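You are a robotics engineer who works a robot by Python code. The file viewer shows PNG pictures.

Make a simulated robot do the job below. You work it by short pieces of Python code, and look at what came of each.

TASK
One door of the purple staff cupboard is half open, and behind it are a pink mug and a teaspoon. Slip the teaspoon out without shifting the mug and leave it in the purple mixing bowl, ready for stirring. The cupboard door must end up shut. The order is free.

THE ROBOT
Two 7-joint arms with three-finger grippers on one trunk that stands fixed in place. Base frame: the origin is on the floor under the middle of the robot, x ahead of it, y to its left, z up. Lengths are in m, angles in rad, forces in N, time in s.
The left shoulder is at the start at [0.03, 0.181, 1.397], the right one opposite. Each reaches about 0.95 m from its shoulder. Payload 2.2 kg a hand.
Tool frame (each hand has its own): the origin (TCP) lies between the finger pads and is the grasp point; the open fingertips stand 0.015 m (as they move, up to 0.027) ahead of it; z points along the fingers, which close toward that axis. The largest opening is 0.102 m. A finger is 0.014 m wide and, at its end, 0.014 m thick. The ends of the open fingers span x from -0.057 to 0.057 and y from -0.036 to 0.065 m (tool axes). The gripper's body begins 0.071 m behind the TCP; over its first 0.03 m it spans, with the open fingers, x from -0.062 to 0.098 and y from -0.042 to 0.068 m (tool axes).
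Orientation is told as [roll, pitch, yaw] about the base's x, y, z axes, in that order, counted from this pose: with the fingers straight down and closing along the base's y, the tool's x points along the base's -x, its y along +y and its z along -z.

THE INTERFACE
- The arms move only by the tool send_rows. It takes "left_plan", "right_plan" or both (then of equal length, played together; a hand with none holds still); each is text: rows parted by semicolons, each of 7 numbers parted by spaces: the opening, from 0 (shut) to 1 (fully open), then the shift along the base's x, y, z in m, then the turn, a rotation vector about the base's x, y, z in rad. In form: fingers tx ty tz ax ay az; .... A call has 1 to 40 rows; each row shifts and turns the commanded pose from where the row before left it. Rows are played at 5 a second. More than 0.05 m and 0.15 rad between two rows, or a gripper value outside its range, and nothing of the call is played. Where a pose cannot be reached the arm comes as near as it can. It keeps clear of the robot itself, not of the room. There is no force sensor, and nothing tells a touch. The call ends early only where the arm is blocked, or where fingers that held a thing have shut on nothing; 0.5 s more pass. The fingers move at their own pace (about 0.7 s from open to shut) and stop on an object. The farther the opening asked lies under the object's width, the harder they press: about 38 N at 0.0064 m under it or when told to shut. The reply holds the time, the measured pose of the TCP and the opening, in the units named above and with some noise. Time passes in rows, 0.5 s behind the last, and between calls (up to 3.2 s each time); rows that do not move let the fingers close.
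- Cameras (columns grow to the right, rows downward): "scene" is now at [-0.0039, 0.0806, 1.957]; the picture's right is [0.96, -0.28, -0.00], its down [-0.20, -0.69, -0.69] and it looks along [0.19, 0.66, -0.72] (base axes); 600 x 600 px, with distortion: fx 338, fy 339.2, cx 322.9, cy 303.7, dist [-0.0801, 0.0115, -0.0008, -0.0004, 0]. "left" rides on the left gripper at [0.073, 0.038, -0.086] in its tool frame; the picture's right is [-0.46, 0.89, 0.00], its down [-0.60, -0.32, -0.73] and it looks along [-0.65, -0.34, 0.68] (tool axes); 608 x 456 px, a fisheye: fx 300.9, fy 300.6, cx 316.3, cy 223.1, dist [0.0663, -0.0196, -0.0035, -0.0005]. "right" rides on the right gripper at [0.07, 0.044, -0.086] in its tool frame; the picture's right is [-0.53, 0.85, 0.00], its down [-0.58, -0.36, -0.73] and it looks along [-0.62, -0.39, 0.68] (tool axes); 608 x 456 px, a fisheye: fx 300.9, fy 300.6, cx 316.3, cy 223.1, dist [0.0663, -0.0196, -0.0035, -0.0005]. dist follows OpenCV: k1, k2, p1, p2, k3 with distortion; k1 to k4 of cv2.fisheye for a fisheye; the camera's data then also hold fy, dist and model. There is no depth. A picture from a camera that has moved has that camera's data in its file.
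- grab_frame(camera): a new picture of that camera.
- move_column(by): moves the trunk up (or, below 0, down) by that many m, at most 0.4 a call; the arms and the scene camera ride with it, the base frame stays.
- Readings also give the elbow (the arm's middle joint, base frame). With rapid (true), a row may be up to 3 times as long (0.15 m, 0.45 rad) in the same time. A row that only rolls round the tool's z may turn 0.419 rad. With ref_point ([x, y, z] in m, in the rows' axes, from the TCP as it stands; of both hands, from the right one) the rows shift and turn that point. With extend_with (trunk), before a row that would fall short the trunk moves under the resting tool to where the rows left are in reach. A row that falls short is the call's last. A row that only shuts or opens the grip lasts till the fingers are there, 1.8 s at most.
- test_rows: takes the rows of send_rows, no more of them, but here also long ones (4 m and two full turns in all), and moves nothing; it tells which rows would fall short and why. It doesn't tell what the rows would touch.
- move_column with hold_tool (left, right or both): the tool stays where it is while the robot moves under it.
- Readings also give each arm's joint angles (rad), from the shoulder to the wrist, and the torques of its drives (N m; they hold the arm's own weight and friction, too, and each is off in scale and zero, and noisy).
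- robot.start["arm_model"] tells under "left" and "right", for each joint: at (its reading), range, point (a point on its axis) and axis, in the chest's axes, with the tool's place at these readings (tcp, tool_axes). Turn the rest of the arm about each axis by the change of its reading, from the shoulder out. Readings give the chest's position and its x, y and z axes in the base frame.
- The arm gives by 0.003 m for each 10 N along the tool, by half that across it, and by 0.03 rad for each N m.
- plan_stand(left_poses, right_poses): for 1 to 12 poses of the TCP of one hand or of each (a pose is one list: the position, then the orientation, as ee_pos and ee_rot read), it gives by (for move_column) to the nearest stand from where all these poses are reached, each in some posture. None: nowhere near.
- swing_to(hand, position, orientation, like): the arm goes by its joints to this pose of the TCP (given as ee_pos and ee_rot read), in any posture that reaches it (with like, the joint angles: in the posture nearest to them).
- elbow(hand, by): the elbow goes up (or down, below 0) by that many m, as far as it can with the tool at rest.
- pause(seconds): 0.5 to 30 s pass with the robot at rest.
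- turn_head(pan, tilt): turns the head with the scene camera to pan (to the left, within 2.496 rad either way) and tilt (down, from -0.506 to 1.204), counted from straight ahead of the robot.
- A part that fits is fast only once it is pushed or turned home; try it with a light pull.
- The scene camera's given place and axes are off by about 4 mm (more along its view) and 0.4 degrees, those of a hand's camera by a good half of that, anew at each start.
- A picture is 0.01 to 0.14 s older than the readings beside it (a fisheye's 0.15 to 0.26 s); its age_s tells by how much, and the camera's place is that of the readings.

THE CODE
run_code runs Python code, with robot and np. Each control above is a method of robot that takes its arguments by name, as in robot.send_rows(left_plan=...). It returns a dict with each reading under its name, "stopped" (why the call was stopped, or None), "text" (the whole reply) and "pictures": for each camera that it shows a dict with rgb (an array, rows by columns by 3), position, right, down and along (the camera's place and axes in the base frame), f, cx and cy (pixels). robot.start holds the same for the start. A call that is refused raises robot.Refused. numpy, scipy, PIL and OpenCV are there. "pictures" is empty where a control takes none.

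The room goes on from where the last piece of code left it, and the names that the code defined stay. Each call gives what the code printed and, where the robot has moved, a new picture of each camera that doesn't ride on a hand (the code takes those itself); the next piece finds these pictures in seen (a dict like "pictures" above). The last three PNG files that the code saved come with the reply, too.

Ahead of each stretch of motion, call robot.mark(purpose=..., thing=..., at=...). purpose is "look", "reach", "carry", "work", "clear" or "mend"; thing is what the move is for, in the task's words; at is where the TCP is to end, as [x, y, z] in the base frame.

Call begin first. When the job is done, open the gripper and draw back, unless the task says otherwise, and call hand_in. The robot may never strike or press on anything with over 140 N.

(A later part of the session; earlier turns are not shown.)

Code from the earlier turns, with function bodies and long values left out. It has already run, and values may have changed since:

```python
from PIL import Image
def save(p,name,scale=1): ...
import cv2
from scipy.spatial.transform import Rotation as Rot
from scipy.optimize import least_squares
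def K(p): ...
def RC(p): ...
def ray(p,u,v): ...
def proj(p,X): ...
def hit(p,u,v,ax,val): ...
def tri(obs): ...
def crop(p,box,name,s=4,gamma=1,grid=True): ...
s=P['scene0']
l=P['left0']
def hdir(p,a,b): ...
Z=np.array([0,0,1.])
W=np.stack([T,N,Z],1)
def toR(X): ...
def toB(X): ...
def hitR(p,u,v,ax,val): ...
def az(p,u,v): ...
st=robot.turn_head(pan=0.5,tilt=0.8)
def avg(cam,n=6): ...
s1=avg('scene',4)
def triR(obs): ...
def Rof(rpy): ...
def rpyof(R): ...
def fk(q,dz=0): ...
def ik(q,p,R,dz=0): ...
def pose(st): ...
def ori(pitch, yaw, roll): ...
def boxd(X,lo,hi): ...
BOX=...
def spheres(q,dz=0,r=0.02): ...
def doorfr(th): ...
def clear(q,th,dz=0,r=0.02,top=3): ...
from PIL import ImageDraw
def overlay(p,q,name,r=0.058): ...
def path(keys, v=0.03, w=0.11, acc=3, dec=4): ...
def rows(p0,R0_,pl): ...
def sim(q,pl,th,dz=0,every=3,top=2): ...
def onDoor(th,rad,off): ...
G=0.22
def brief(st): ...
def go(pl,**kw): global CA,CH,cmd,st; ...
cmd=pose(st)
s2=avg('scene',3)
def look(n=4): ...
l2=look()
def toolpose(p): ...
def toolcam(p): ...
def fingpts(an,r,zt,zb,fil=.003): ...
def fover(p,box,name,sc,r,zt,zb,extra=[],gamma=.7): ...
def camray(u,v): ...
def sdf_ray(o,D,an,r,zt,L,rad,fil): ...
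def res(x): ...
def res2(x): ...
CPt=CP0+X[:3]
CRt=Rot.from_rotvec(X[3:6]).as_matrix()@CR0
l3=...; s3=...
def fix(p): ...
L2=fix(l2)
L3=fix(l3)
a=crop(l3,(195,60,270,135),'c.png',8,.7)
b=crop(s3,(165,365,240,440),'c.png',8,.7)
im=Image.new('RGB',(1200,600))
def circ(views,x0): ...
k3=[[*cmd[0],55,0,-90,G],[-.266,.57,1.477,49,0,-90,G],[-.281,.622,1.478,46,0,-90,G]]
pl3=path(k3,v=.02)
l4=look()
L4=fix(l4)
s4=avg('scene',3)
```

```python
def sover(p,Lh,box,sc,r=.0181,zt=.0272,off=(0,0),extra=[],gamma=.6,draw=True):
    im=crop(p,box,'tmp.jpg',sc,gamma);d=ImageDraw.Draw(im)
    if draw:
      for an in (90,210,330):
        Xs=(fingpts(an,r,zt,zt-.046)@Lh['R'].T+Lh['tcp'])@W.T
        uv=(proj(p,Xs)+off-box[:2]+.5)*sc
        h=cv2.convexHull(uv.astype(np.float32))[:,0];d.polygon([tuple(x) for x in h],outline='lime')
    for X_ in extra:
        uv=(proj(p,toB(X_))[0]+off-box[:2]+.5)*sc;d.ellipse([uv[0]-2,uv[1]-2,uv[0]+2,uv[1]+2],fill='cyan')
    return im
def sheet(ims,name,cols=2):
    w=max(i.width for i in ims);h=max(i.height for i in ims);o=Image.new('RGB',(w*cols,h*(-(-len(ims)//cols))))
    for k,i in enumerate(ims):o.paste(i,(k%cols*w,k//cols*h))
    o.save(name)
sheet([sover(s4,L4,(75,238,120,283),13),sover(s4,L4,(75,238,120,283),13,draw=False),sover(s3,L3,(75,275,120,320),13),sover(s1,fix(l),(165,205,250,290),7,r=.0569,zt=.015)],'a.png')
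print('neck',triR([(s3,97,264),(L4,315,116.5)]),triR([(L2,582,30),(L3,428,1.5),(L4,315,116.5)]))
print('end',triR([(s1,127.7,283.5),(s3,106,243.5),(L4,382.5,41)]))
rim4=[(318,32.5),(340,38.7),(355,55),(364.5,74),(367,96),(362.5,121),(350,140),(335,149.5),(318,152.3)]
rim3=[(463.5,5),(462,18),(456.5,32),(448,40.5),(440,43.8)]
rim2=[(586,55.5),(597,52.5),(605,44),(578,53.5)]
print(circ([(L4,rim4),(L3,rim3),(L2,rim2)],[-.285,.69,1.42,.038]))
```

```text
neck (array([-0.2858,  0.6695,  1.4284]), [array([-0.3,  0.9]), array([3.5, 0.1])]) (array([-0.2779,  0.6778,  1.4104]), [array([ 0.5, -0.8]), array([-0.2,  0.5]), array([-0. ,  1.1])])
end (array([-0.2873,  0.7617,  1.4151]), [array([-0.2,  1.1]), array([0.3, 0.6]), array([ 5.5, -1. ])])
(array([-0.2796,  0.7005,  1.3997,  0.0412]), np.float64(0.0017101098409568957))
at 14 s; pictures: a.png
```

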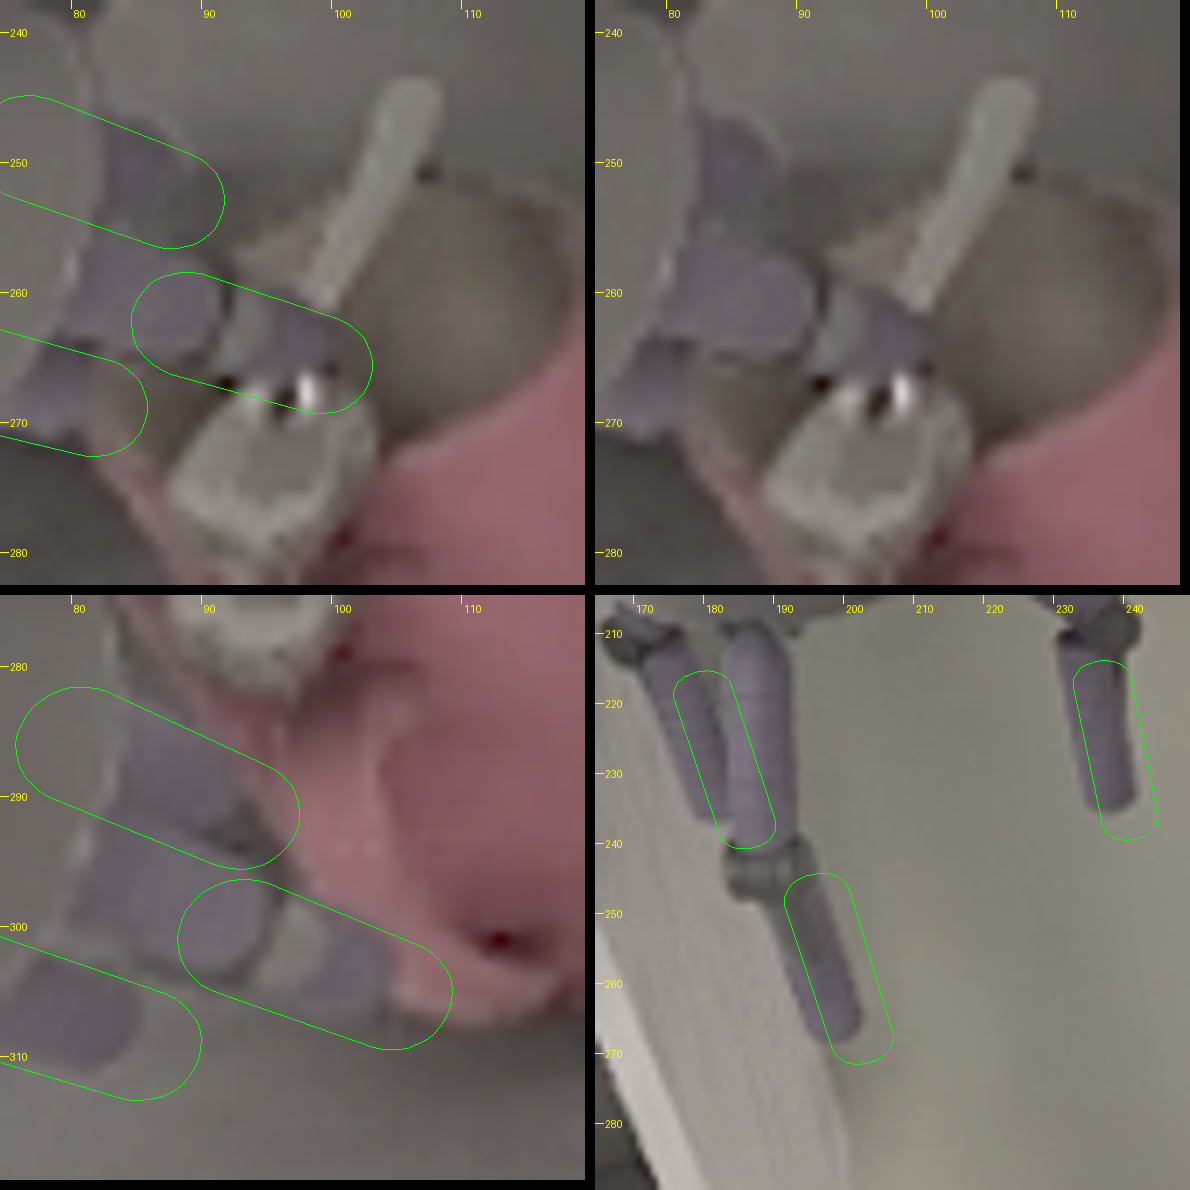

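```python
def ftip(Lh,an,r=.0181,z=.0205): return Lh['tcp']+Lh['R']@[r*np.cos(np.radians(an)),r*np.sin(np.radians(an)),z]
L0=fix(l)
offs=[(s4,L4,210,.0181,.025,(-2.9,-2.1)),(s3,L3,210,.0181,.025,(-4.2,-1.9)),(s3,L3,330,.0181,.025,(-4.3,-1.9)),(s1,L0,210,.0569,.013,(-2.8,-3.4)),(s1,L0,330,.0569,.013,(-4.0,-2.8))]
FO=[(p,Lh,ftip(Lh,an,r,z),proj(p,toB(ftip(Lh,an,r,z)))[0]+o) for p,Lh,an,r,z,o in offs]
OBS={'neck':[(s2,121.5,306.5),(s3,97,264),(L2,582,30),(L3,428,1.5),(L4,315,116.5)],
'tip':[(s2,119.5,323),(L2,548.5,36),(L3,383.5,31.5),(s3,94.5,282),(L4,260,169)],
'end':[(s1,127.7,283.5),(s3,106.3,243.5),(L4,382.5,41)],
'fc':[(s2,198.2,346.6),(s4,184,312),(L2,501,110.5)],
'fl':[(s4,46,341),(s2,78,372),(L4,65.5,38)],
'bowl':[(s3,202.5,402),(L3,230.3,96.5),(s1,212.3,419.7)]}
def scorr(p,x):
    c=dict(p);Rm=RC(p);c['position']=p['position']+Rm@x[:3];c['right'],c['down'],c['along']=(Rm@Rot.from_rotvec(x[3:6]).as_matrix()).T;return c
def bundle(HV,OBS,FO):
    names=list(OBS);n=len(HV)
    def cam(p,x):
        if p['model']!='fisheye':return scorr(p,x)
        i=[id(h) for h in HV].index(id(p));c=dict(p);c['position']=p['position']+toB(x[6+3*i:9+3*i]);return c
    def r(x):
        o=[x[:3]/.005,x[3:6]/.007,x[6:6+3*n]/.0012]
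        for p,Lh,Xf,uv in FO:
            i=[id(h) for h in HV].index(id(Lh));o.append((proj(cam(p,x),toB(Xf+x[6+3*i:9+3*i]))[0]-uv)/.5)
        for j,k in enumerate(names):
            for p,u,v in OBS[k]:o.append((proj(cam(p,x),toB(x[6+3*n+3*j:9+3*n+3*j]))[0]-[u,v])/(1. if p['model']=='fisheye' else .6))
        return np.concatenate(o)
    f=least_squares(r,np.r_[np.zeros(6+3*n),np.concatenate([triR(OBS[k])[0] for k in names])],loss='soft_l1',x_scale=.001)
    print('scene',f.x[:6],'hand',f.x[6:6+3*n].reshape(-1,3));print(np.round(f.fun,1))
    out={k:f.x[6+3*n+3*j:9+3*n+3*j] for j,k in enumerate(names)}
    for k in out:print(k,out[k])
    return f.x[:6],f.x[6:6+3*n].reshape(-1,3),out
SX,HX,PTS=bundle([L0,L2,L3,L4],OBS,FO)
```

```text
scene [ 0.     -0.0022  0.0037 -0.0097  0.0057 -0.0018] hand [[-0.0006  0.0003  0.0008]
 [ 0.0003 -0.      0.0002]
 [-0.001   0.0008 -0.0004]
 [ 0.0015 -0.0026 -0.0005]]
[ 0.  -0.4  0.7 -1.4  0.8 -0.3 -0.5  0.2  0.7  0.3 -0.   0.2 -0.8  0.7 -0.3  1.3 -2.2 -0.4 -0.8  0.6 -0.3 -0.7 -0.5 -0.7 -0.4  0.5  0.9 -0.1  0.4
  0.4 -0.   1.9  0.3 -0.6  2.  -0.1 -0.2  0.2  2.1 -0.6 -0.1  1.1  0.1 -1.8  0.3 -1.  -1.3  0.2 -0.3  0.5  0.2  0.3  0.5 -0.1  0.6 -0.5 -0.5  0.3
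 -0.1  0.   0.7 -0.7 -2.4  1.3  0.2  0.1  0.3 -0.3 -0.6 -0.1 -0.1 -0. ]
neck [-0.2817  0.6698  1.4196]
tip [-0.2806  0.6251  1.4152]
end [-0.2835  0.7643  1.4052]
fc [-0.1415  0.5995  1.3137]
fl [-0.4219  0.6021  1.3099]
bowl [-0.2001  0.6132  0.9229]
at 14 s; pictures: none, as the robot has not moved
```

```python
S=lambda p:scorr(p,SX)
print('door3 corner',triR([(S(s),426.3,228.5),(S(s1),154.5,247),(S(s4),127,180.3),(L0,458,9)]))
print('ceil back corner',hitR(L4,545,449,0,-.1415),hitR(L4,398,120,0,-.1415),hitR(L4,605,356,0,-.1415))
print(hitR(L4,62,62,2,1.31),hitR(S(s3),54,478,2,1.31),hitR(S(s4),49,344,2,1.31))
BOX.update({'upper':([-1.05,0.582,1.612],[-0.13,0.89,1.93]),'ceil':([-1.05,0.60,1.602],[-0.13,0.89,1.63])})
PIN=np.array([0,-.0053,.0175]);pin=np.array([-.2825,.690,1.417])
qn=np.array(st['left_joint angles'])
print('now',clear(ik(qn,L4['tcp'],L4['R'])[0],76,0,.018))
for pit,off in ((42,(0,-.006,.024)),(44,(0,-.008,.024)),(46,(0,0,0)),(48,(0,0,0)),(50,(0,0,0))):
    R=ori(pit,0,-90);tp=pin+off-R@PIN;print(pit,tp,clear(ik(qn,tp,R)[0],76,0,.018))
```

```text
door3 corner (array([-0.1388,  0.5838,  1.6155]), [array([1.1, 1.2]), array([-0.2, -0.7]), array([ 0.5, -0.6]), array([  3.2, -10.8])])
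ceil back corner [-0.1415  0.6036  1.6002] [-0.1415  0.8465  1.3088] [-0.1415  0.671   1.6069]
[-0.4111  0.5918  1.31  ] [-0.3444  0.3094  1.31  ] [-0.4139  0.5909  1.31  ]
now [(0.009, 'ceil', 'cam'), (0.015, 'upper', 'cam'), (0.025, 'door', 'cam')]
42 [-0.2825  0.6745  1.4566] [(0.014, 'upper', 'wrist'), (0.016, 'ceil', 'body'), (0.034, 'left', 'cam')]
44 [-0.2825  0.6731  1.457 ] [(0.009, 'upper', 'wrist'), (0.013, 'ceil', 'body'), (0.034, 'left', 'cam')]
46 [-0.2825  0.6817  1.4333] [(0.011, 'upper', 'wrist'), (0.02, 'ceil', 'wrist'), (0.034, 'left', 'cam')]
48 [-0.2825  0.6822  1.4336] [(0.004, 'upper', 'wrist'), (0.013, 'ceil', 'wrist'), (0.034, 'left', 'cam')]
50 [-0.2825  0.6828  1.4338] [(-0.004, 'upper', 'wrist'), (0.006, 'ceil', 'wrist'), (0.033, 'left', 'cam')]
at 14 s; pictures: none, as the robot has not moved
```

```python
OFF=np.array([.0025,-.0035,.0005])
tp=np.array([-.2825,.675,1.452])-OFF
pl=path([[*cmd[0],46,0,-90,G],[-.2835,.655,1.466,43.5,0,-90,G],[*tp,42.5,0,-90,G]],v=.014)
robot.mark(purpose='reach',thing='teaspoon',at=list(toB([-.2825,.682,1.433])))
go(pl)
l5=look();L5=fix(l5);s5=avg('scene',5);print(L5['tcp'])
crop(l5,(180,60,420,290),'a.png',5,.7)
sheet([sover(S(s5),L5,(80,235,125,280),13),sover(s5,L5,(80,235,125,280),13,draw=False)],'b.png');crop(s5,(0,130,200,350),'c.png',4,.7)
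```

```text
stopped None t 15.3 p [-0.2841  0.676   1.4538] z [-0.0003  0.7345 -0.6786] w 0.0213
 q [1.087, -0.288, 0.0, 1.759, 0.229, 0.59, -2.101] tq [0.03, -11.85, -12.4, -10.58, 0.5, -1.2, 0.05] elbow [-0.1791  0.176   1.6454] chest [0.0018, 0.0014, 1.2755]
 err [ 0.0009 -0.0025  0.0023] [-0.004  -0.001   0.0014] []
[-0.2814  0.6767  1.4525]
at 15 s; pictures: scene, a.png, b.png, c.png
```

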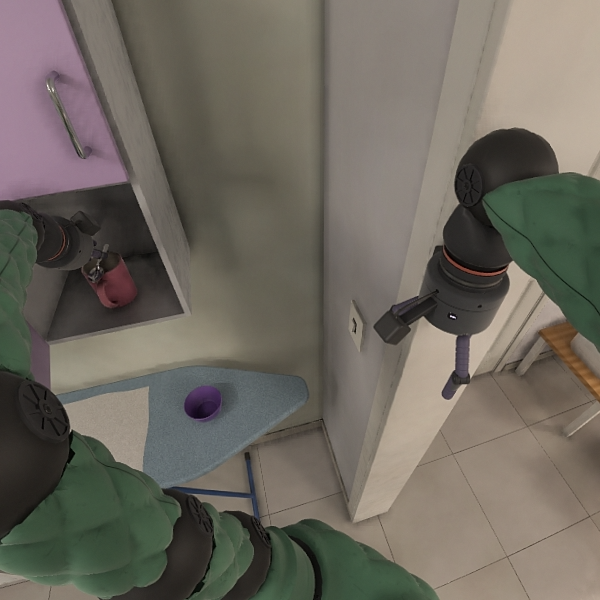

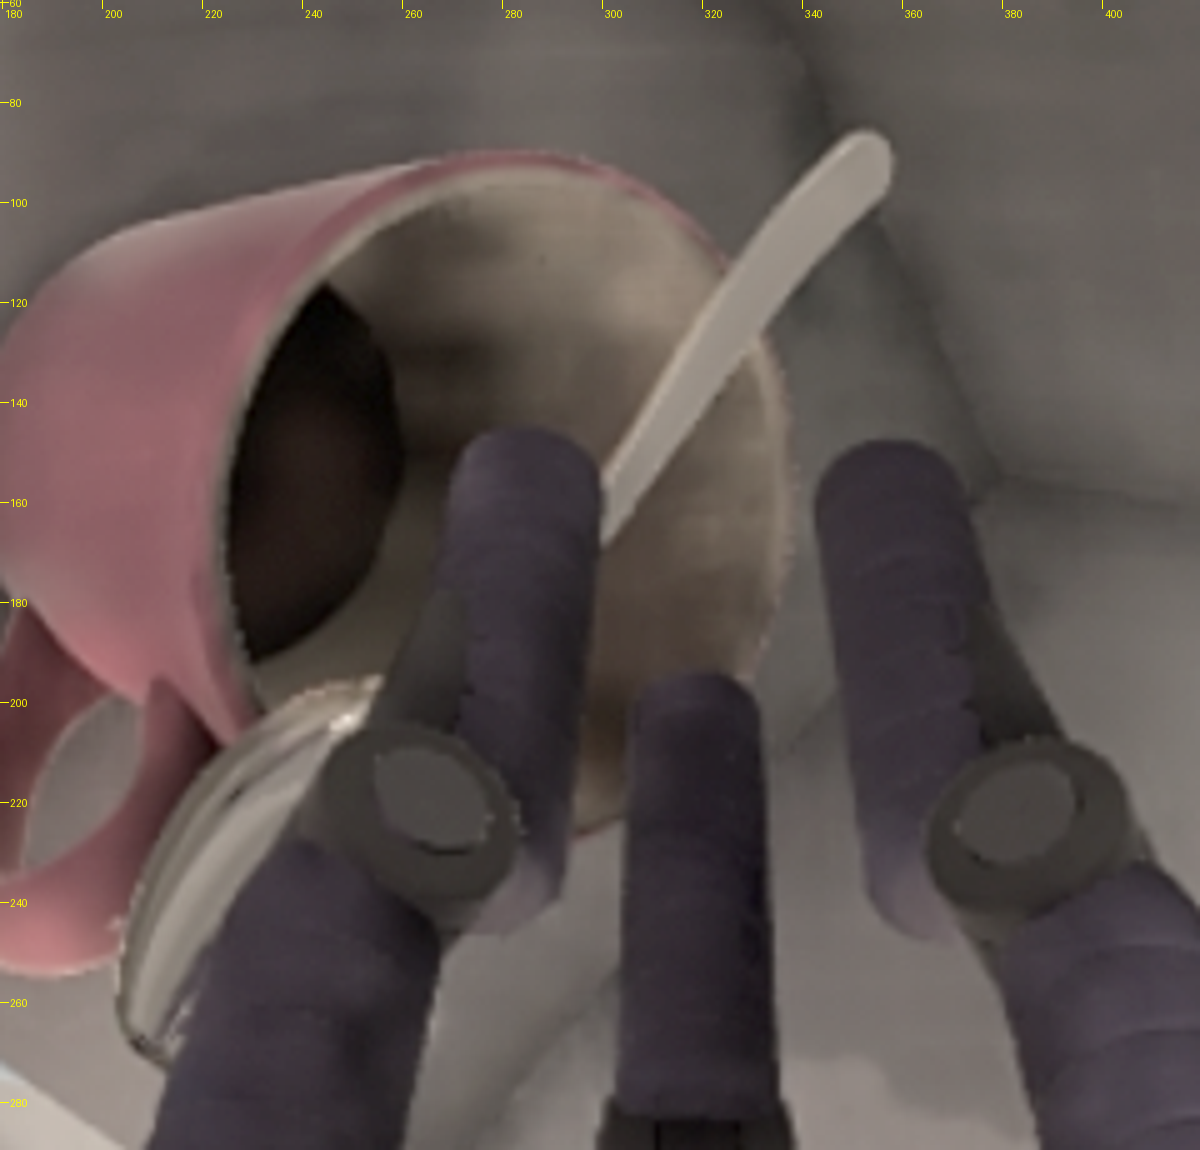

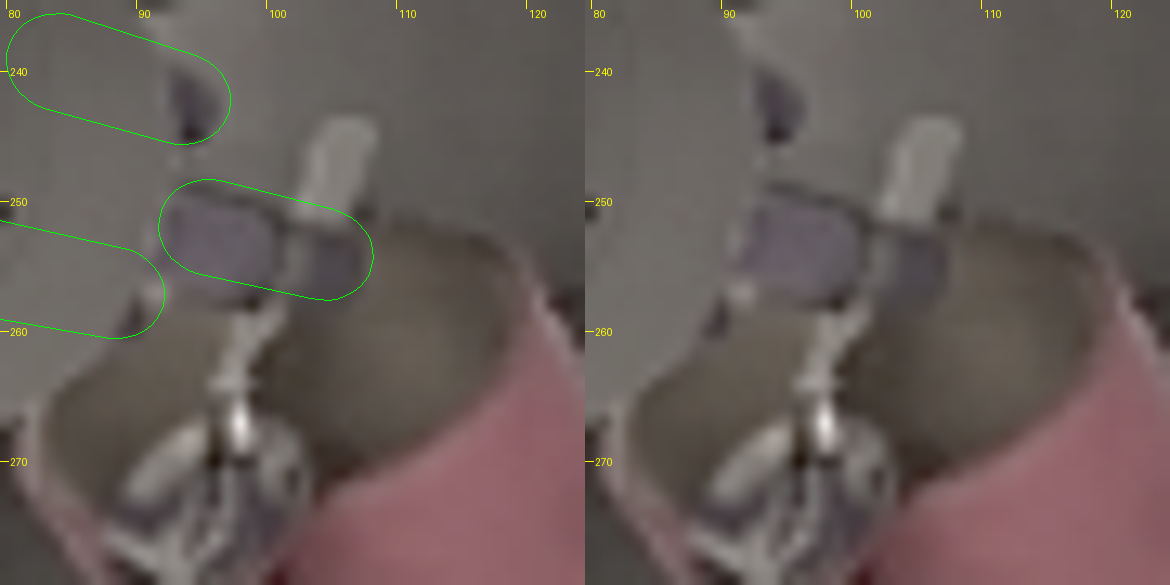

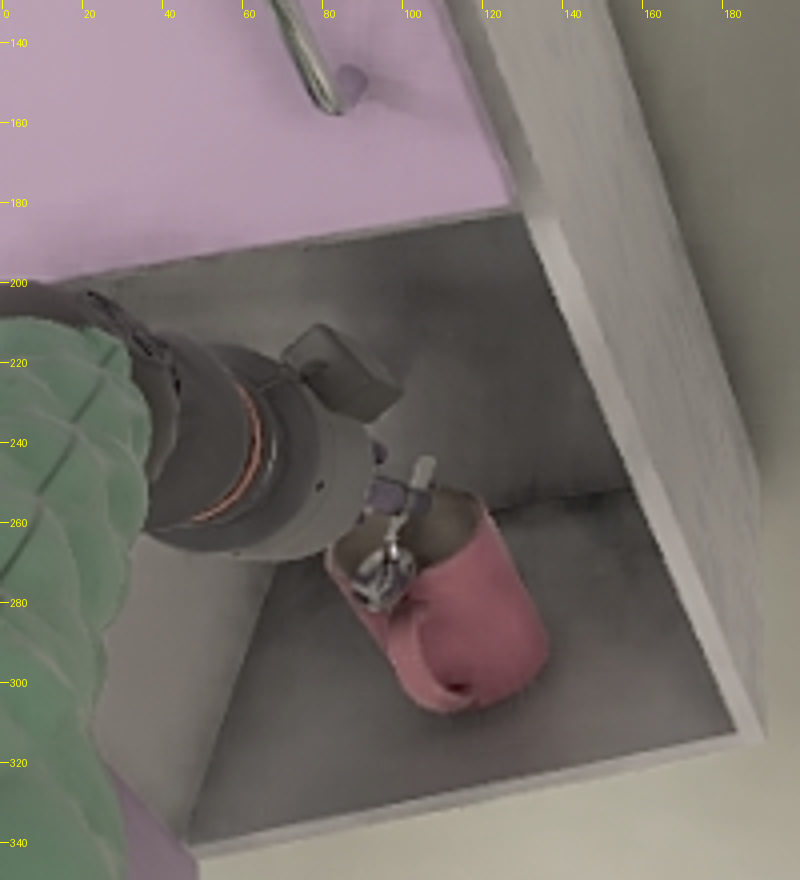

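```python
FO2=FO[:3]+[(s5,L5,ftip(L5,210),proj(S(s5),toB(ftip(L5,210)))[0]+[-.2,1.0]),(s5,L5,ftip(L5,90),proj(S(s5),toB(ftip(L5,90)))[0]+[-.3,.3])]
OBS2={k:list(v) for k,v in OBS.items() if k!='bowl'}
OBS2['end']+=[(L5,355.8,87)];OBS2['tip']+=[(L5,207,269)]
OBS2['bc']=[(L4,397,120),(L5,379,155),(L3,468.5,62)]
rim5=[(282,89.5),(305,93.5),(320,105.5),(334,130),(338.3,160),(335,183),(297,226.3)]
rimS=[(110,251.3),(117,252.7),(120.5,256.5),(81.5,269)]
RIM=[(L5,rim5),(L4,rim4),(L3,rim3),(L2,rim2),(s5,rimS)]
HV=[L2,L3,L4,L5];names=list(OBS2);n=4
def cam(p,x):
    if p['model']!='fisheye':return scorr(p,x)
    i=[id(h) for h in HV].index(id(p));c=dict(p);c['position']=p['position']+toB(x[6+3*i:9+3*i]);return c
def r(x,sh=.0012,sf=.5):
    o=[x[:3]/.005,x[3:6]/.007,x[6:6+3*n]/sh]
    for p,Lh,Xf,uv in FO2:
        i=[id(h) for h in HV].index(id(Lh));o.append((proj(cam(p,x),toB(Xf+x[6+3*i:9+3*i]))[0]-uv)/sf)
    for j,k in enumerate(names):
        for p,u,v in OBS2[k]:o.append((proj(cam(p,x),toB(x[6+3*n+3*j:9+3*n+3*j]))[0]-[u,v])/(1. if p['model']=='fisheye' else .6)/(2 if k in('tip','bc','fl') else 1))
    for p,uvs in RIM:
        o.append(np.array([np.linalg.norm(hitR(cam(p,x),u,v,2,x[-2])[:2]-x[-4:-2])-x[-1] for u,v in uvs])/(.0007 if p['model']=='fisheye' else .002))
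    return np.concatenate(o)
xi=np.r_[SX,np.zeros(12),np.concatenate([PTS.get(k,triR(OBS2[k])[0]) for k in names]),-.28,.70,1.405,.04]
for sf in (5,.5):
    f=least_squares(r,xi,loss='soft_l1',x_scale=.001,kwargs=dict(sf=sf));x=f.x
    print('scene',x[:6],'\n',x[6:18].reshape(-1,3),'rim',x[-4:])
    for j,k in enumerate(names):print(k,x[18+3*j:21+3*j]-x[15:18])
    h5=x[15:18];neck=x[18:21]-h5;tip=x[21:24]-h5;end=x[24:27]-h5
    def onplane(p,u,v):
        nrm=np.cross(end-tip,Z);o=toR(p['position']);d=toR(ray(p,u,v));return o+d*((neck-o)@nrm)/(d@nrm)
    c4=dict(L4);c4['position']=L4['position']+toB(x[12:15]-h5)
    for uv in [(315,116.5),(323,108),(332,97),(341,86),(356,66),(368,53),(382,41)]:print('  L4',onplane(c4,*uv))
    for uv in [(300,161.5),(310,147),(327,121),(342,101),(355.8,87)]:print('  L5',onplane(L5,*uv))
print('pinch now',L5['tcp']+L5['R']@PIN)
```

```text
scene [ 0.0049  0.0017  0.0024 -0.0048  0.006  -0.0005] 
 [[-0.0003  0.001   0.0006]
 [-0.001   0.0008 -0.0002]
 [ 0.002  -0.0005 -0.0005]
 [-0.0002 -0.0015  0.0004]] rim [-0.28    0.6976  1.403   0.0398]
neck [-0.2799  0.6753  1.4159]
tip [-0.2786  0.6304  1.4105]
end [-0.2813  0.7701  1.4021]
fc [-0.1381  0.6044  1.3084]
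fl [-0.4215  0.6064  1.3053]
bc [-0.1375  0.849   1.3056]
  L4 [-0.2798  0.6749  1.4168]
  L4 [-0.28    0.6831  1.4162]
  L4 [-0.2802  0.6944  1.4139]
  L4 [-0.2805  0.7067  1.4113]
  L4 [-0.281   0.7323  1.4041]
  L4 [-0.2813  0.7516  1.401 ]
  L4 [-0.2817  0.771   1.401 ]
  L5 [-0.2804  0.7017  1.4131]
  L5 [-0.2806  0.7125  1.411 ]
  L5 [-0.281   0.7342  1.4059]
  L5 [-0.2814  0.7537  1.4028]
  L5 [-0.2817  0.7688  1.4032]
scene [-0.0018 -0.0029  0.0025 -0.0094  0.009  -0.0024] 
 [[-0.0004  0.001   0.0005]
 [-0.0011  0.0015 -0.0004]
 [ 0.002  -0.0012 -0.0004]
 [ 0.0002 -0.0025  0.0004]] rim [-0.281   0.6954  1.4053  0.0393]
neck [-0.2817  0.6736  1.4191]
tip [-0.2801  0.6303  1.4128]
end [-0.283   0.7671  1.4053]
fc [-0.1414  0.6037  1.3123]
fl [-0.4217  0.6061  1.3086]
bc [-0.1404  0.8462  1.3087]
  L4 [-0.2817  0.6735  1.4199]
  L4 [-0.2818  0.6815  1.4193]
  L4 [-0.2821  0.6925  1.4171]
  L4 [-0.2823  0.7045  1.4146]
  L4 [-0.2829  0.7295  1.4076]
  L4 [-0.2833  0.7482  1.4047]
  L4 [-0.2837  0.7672  1.4049]
  L5 [-0.2822  0.7002  1.4161]
  L5 [-0.2825  0.7108  1.4141]
  L5 [-0.2829  0.7319  1.4092]
  L5 [-0.2833  0.7508  1.4062]
  L5 [-0.2836  0.7655  1.4067]
pinch now [-0.2814  0.686   1.4368]
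at 15 s; pictures: none, as the robot has not moved
```

```python
SX=x[:6].copy()
pin=np.array([-.2812,.6925,1.4160])
dpin=pin-(L5['tcp']+L5['R']@PIN)
tp=cmd[0]+cmd[1]@PIN+dpin-ori(45,0,-90)@PIN;print(tp)
pl=path([[*cmd[0],42.5,0,-90,G],[*tp,45,0,-90,G]],v=.007,acc=2,dec=3)
go(pl)
l6=look();L6=fix(l6);s6=avg('scene',5);print(L6['tcp'],'pinch',L6['tcp']+L6['R']@PIN)
HA=[[-.2817,.6735,1.4199],[-.2818,.6815,1.4193],[-.2821,.6925,1.4173],[-.2822,.7002,1.4161],[-.2825,.7108,1.4141],[-.2829,.7319,1.4092],[-.2836,.7655,1.4067]]
def toolcam(p):
    c=dict(p);c['position']=CPt;c['right'],c['down'],c['along']=CRt.T;return c
fover(L6,(220,60,410,260),'a.png',6,.0181,.0272,-.019,extra=HA+[L6['tcp']+L6['R']@PIN])
sheet([sover(S(s6),L6,(80,235,125,280),13,extra=HA),sover(s6,L6,(80,235,125,280),13,draw=False)],'b.png')
```

```text
[-0.2848  0.6857  1.4311]
stopped None t 16.7 p [-0.2845  0.6808  1.4326] z [ 0.0004  0.7068 -0.7074] w 0.0213
 q [1.082, -0.258, 0.014, 1.752, 0.195, 0.588, -2.077] tq [-0.75, -12.04, -12.66, -11.1, 0.37, -1.18, 0.13] elbow [-0.1839  0.1867  1.6441] chest [0.0018, 0.0014, 1.2755]
 err [ 0.0003 -0.0049  0.0015] [-0.0004 -0.002   0.0014] []
[-0.2831  0.6818  1.432 ] pinch [-0.2831  0.6904  1.4159]
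at 17 s; pictures: scene, a.png, b.png
```

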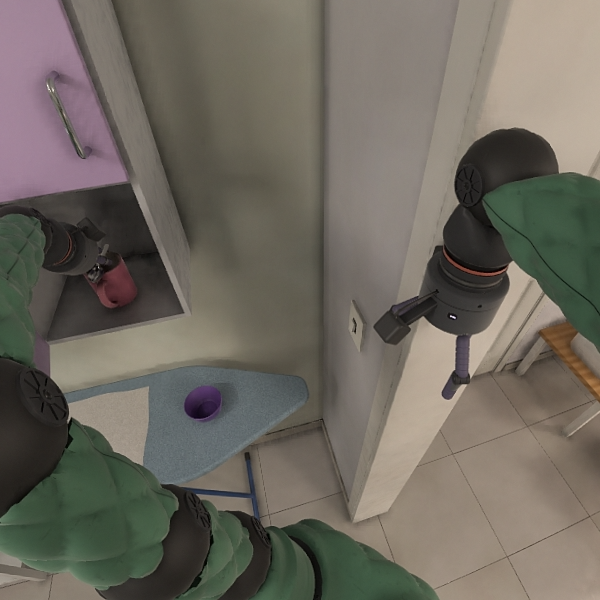

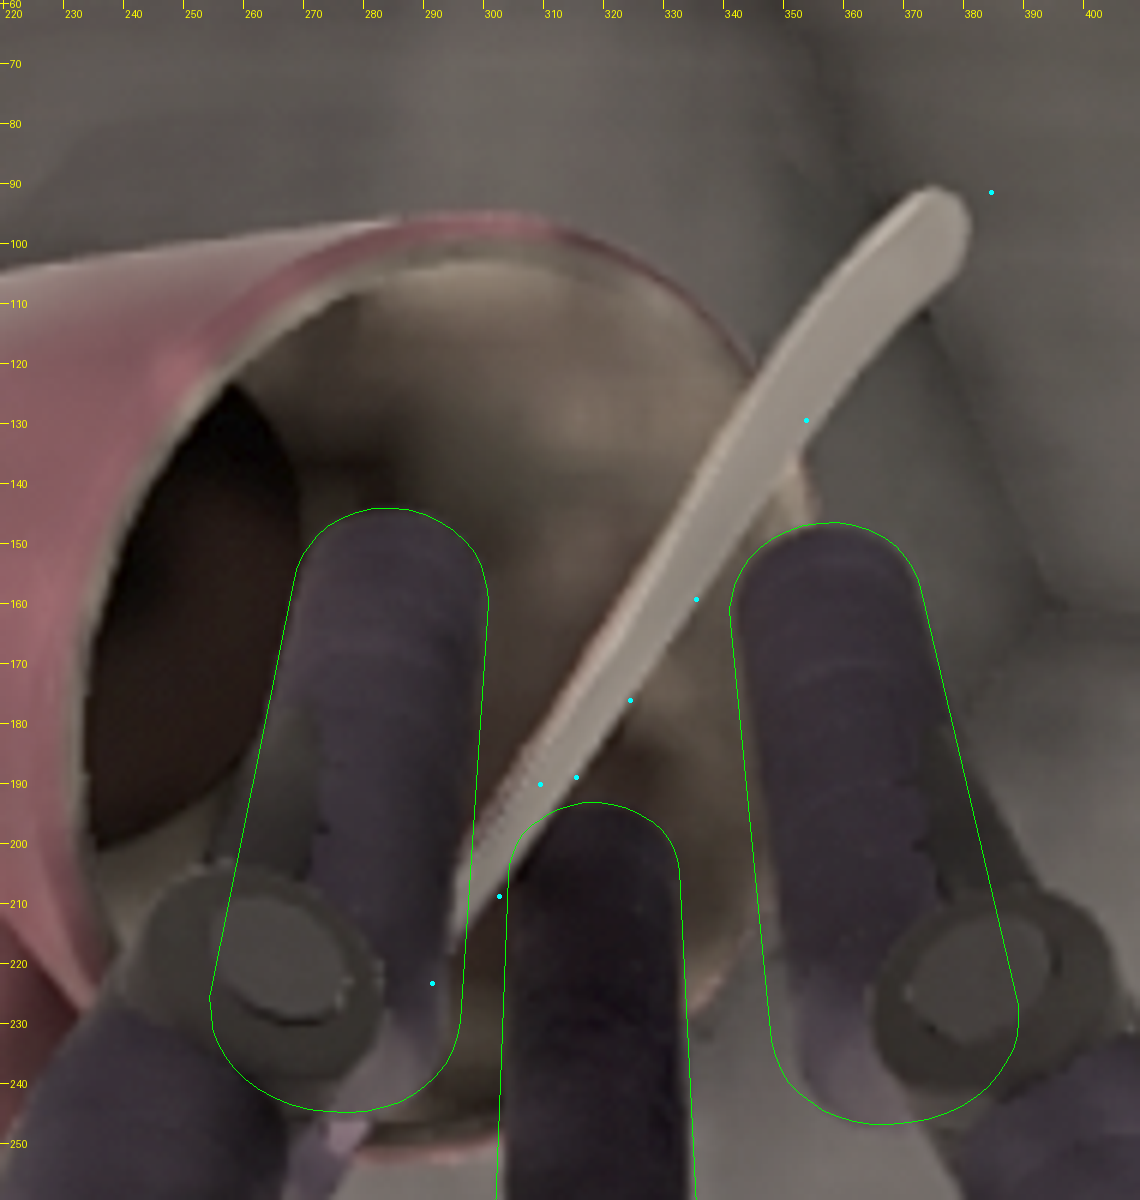

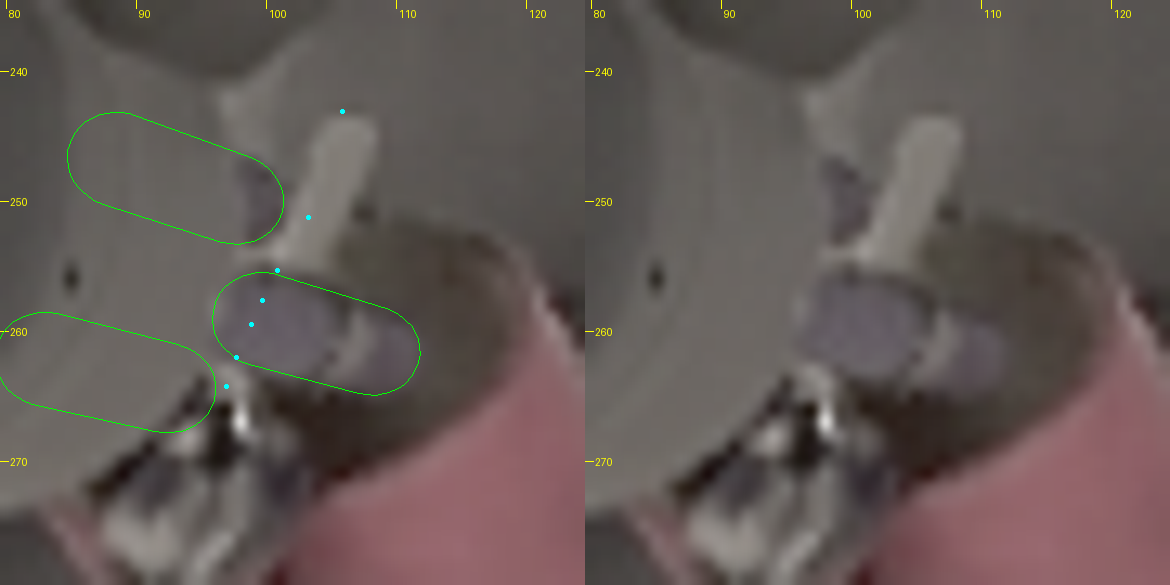

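```python
def crossplane(ps,a,b,ph,u,v):
    nrm=np.cross(ray(ps,*a),ray(ps,*b));d=ray(ph,u,v);o=ph['position'];return toR(o+d*((ps['position']-o)@nrm)/(d@nrm))
for uv in [(299,204),(309.5,188),(320,172),(333,151)]:
    Xh=crossplane(S(s6),(97.3,263.5),(103.8,250.5),L6,*uv);print(Xh,L6['R'].T@(Xh-L6['tcp']))
rim6=[(298,94.5),(318,98),(335,109),(345,121),(355.5,142),(338,225),(295,253)]
print(circ([(L6,rim6),(S(s6),rimS)],[-.28,.70,1.405,.04]))
print(triR([(L6,378.5,91.5),(L5,355.8,87),(L4,382.5,41)]),triR([(L6,378.5,91.5),(S(s6),106.3,243.5)]))
```

```text
[-0.2831  0.6824  1.4167] [-0.     -0.0104  0.0112]
[-0.2833  0.6914  1.415 ] [ 0.0002 -0.0053  0.0188]
[-0.2835  0.7009  1.4131] [0.0004 0.0002 0.0269]
[-0.2841  0.7142  1.4102] [0.0009 0.0075 0.0384]
(array([-0.2828,  0.6954,  1.4051,  0.0384]), np.float64(0.001193062220980104))
(array([-0.2871,  0.7605,  1.41  ]), [array([ 3.9, -0.2]), array([-2.7, -0.5]), array([-0.7,  0.7])]) (array([-0.2838,  0.7656,  1.4039]), [array([ 2.3, -0.2]), array([-0. ,  0.6])])
at 17 s; pictures: none, as the robot has not moved
```

```python
go([(cmd[0],cmd[1],0.0)])
l7=look();L7=fix(l7);s7=avg('scene',4)
crop(l7,(180,60,420,290),'a.png',5,.6)
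sheet([sover(s3,L7,(70,235,145,315),8,draw=False),sover(s7,L7,(70,235,145,315),8,draw=False)],'b.png')
```

```text
stopped None t 21.8 p [-0.2842  0.6807  1.4326] z [ 0.0004  0.7068 -0.7074] w 0.0046
 q [1.08, -0.258, 0.012, 1.751, 0.192, 0.59, -2.073] tq [-0.64, -12.4, -12.98, -10.91, 0.42, -1.11, 0.07] elbow [-0.1835  0.1863  1.6434] chest [0.0018, 0.0014, 1.2755]
 err [ 0.0006 -0.005   0.0015] [-0.0004 -0.002   0.0014] []
at 28 s; pictures: scene, a.png, b.png
```

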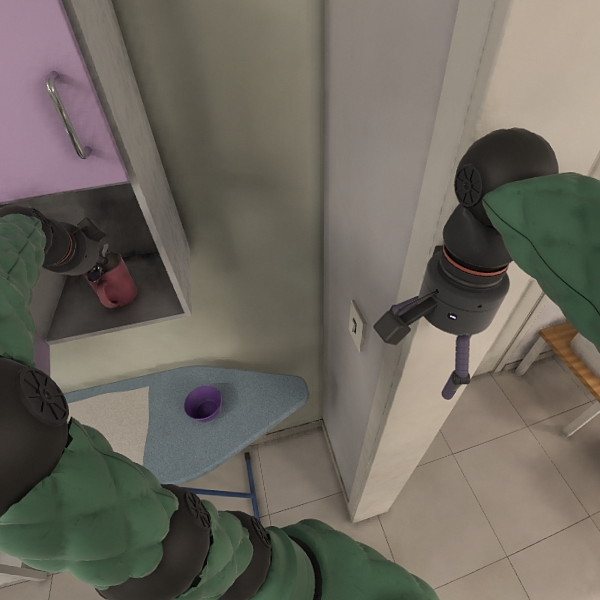

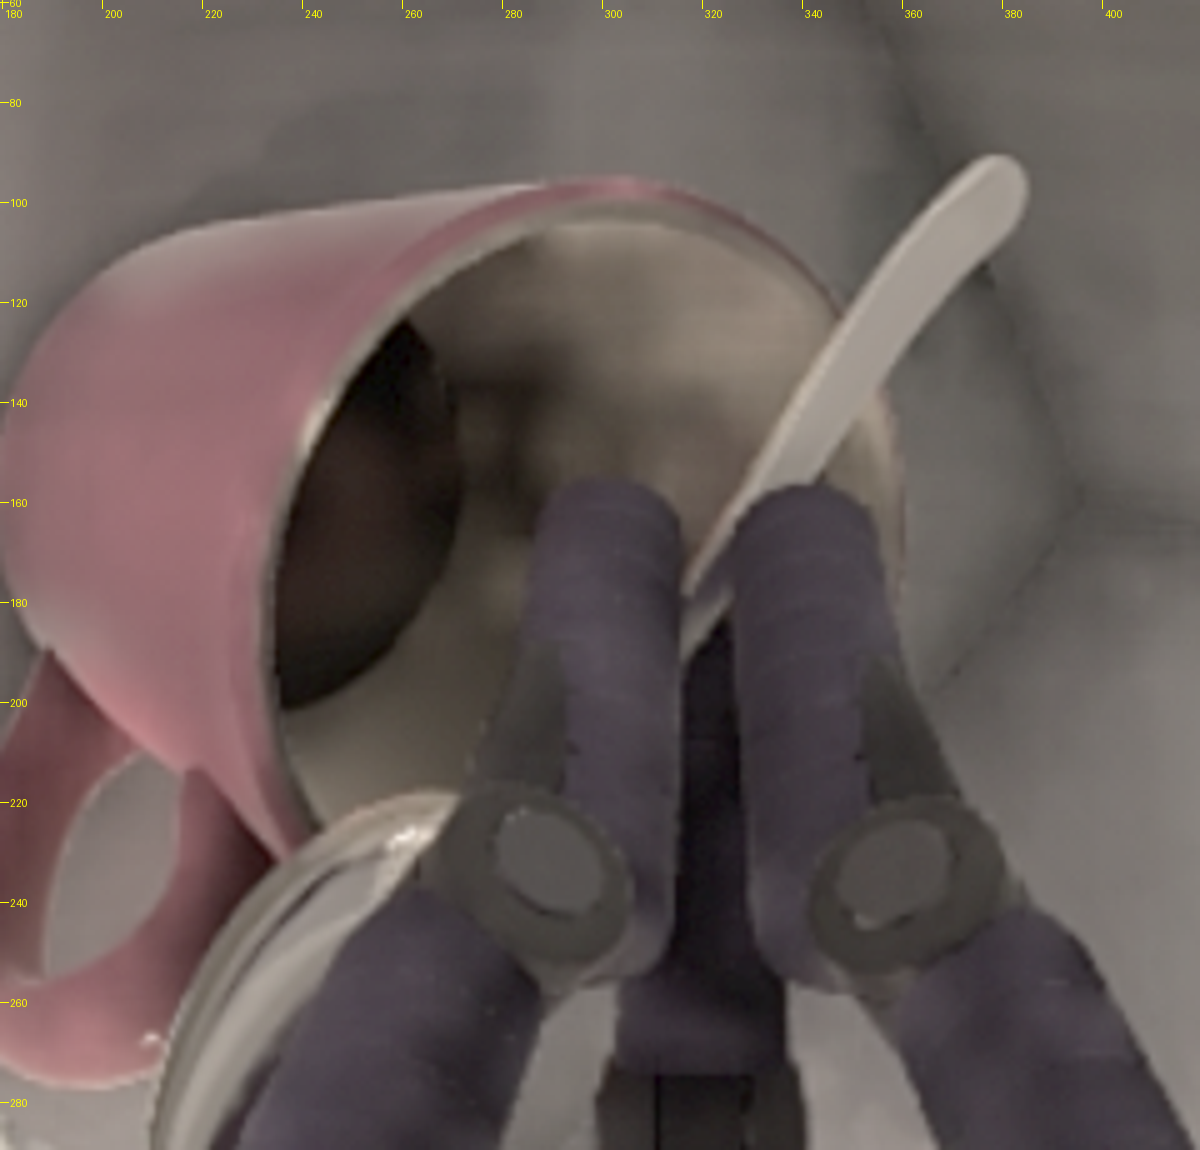

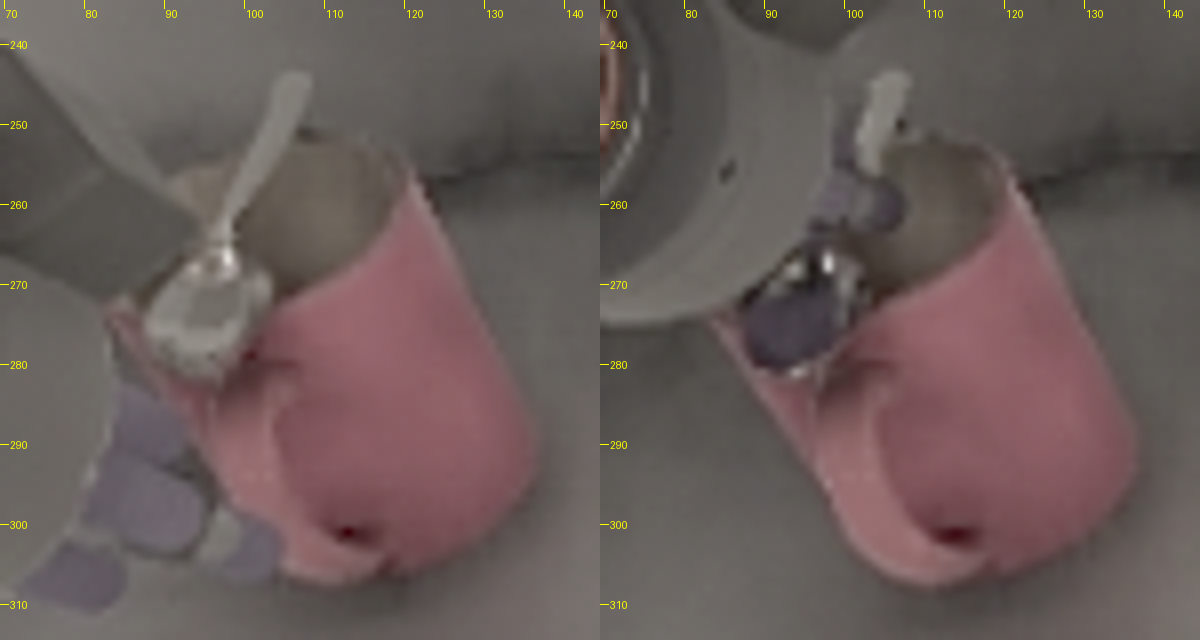

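```python
robot.mark(purpose='carry',thing='teaspoon',at=list(toB([-.2,.61,.94])))
c0=cmd[0].copy()
pl=path([[*c0,45,0,-90,0],[*(c0+[0,-.002,.010]),44,0,-90,0],[*(c0+[0,-.016,.025]),43,0,-90,0]],v=.008,acc=2,dec=2)
sim(np.array(st['left_joint angles']),pl,76,0,every=1,top=2)
go(pl)
l8=look(2);L8=fix(l8);s8=avg('scene',2)
crop(l8,(160,60,420,330),'a.png',4,.6)
sheet([sover(s3,L7,(70,220,145,315),8,draw=False),sover(s8,L7,(70,220,145,315),8,draw=False)],'b.png')
```

```text
0 [-0.285  0.685  1.435] [ 1.08 -0.24  0.01  1.74  0.19  0.58 -2.07]  [(0.012, 'upper', 'wrist'), (0.02, 'ceil', 'wrist')]
1 [-0.285  0.683  1.442] [ 1.08 -0.25  0.01  1.74  0.2   0.59 -2.07]  [(0.011, 'upper', 'wrist'), (0.018, 'ceil', 'wrist')]
2 [-0.285  0.679  1.449] [ 1.08 -0.26  0.    1.74  0.21  0.59 -2.08]  [(0.013, 'upper', 'wrist'), (0.018, 'ceil', 'wrist')]
3 [-0.285  0.673  1.454] [ 1.08 -0.28  0.    1.75  0.21  0.6  -2.09]  [(0.014, 'upper', 'wrist'), (0.017, 'ceil', 'body')]
4 [-0.285  0.67   1.456] [ 1.09 -0.29 -0.    1.76  0.22  0.6  -2.1 ]  [(0.015, 'upper', 'wrist'), (0.016, 'ceil', 'body')]
stopped None t 29.9 p [-0.2827  0.6657  1.4583] z [ 0.0004  0.727  -0.6866] w 0.0046
 q [1.094, -0.307, -0.002, 1.766, 0.223, 0.616, -2.098] tq [-0.11, -11.73, -12.54, -10.71, 0.44, -1.03, 0.06] elbow [-0.1749  0.1675  1.6491] chest [0.0016, 0.0011, 1.2755]
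 err [ 0.0021 -0.0041  0.0022] [-0.0063 -0.002   0.0014] []
at 33 s; pictures: scene, a.png, b.png
```

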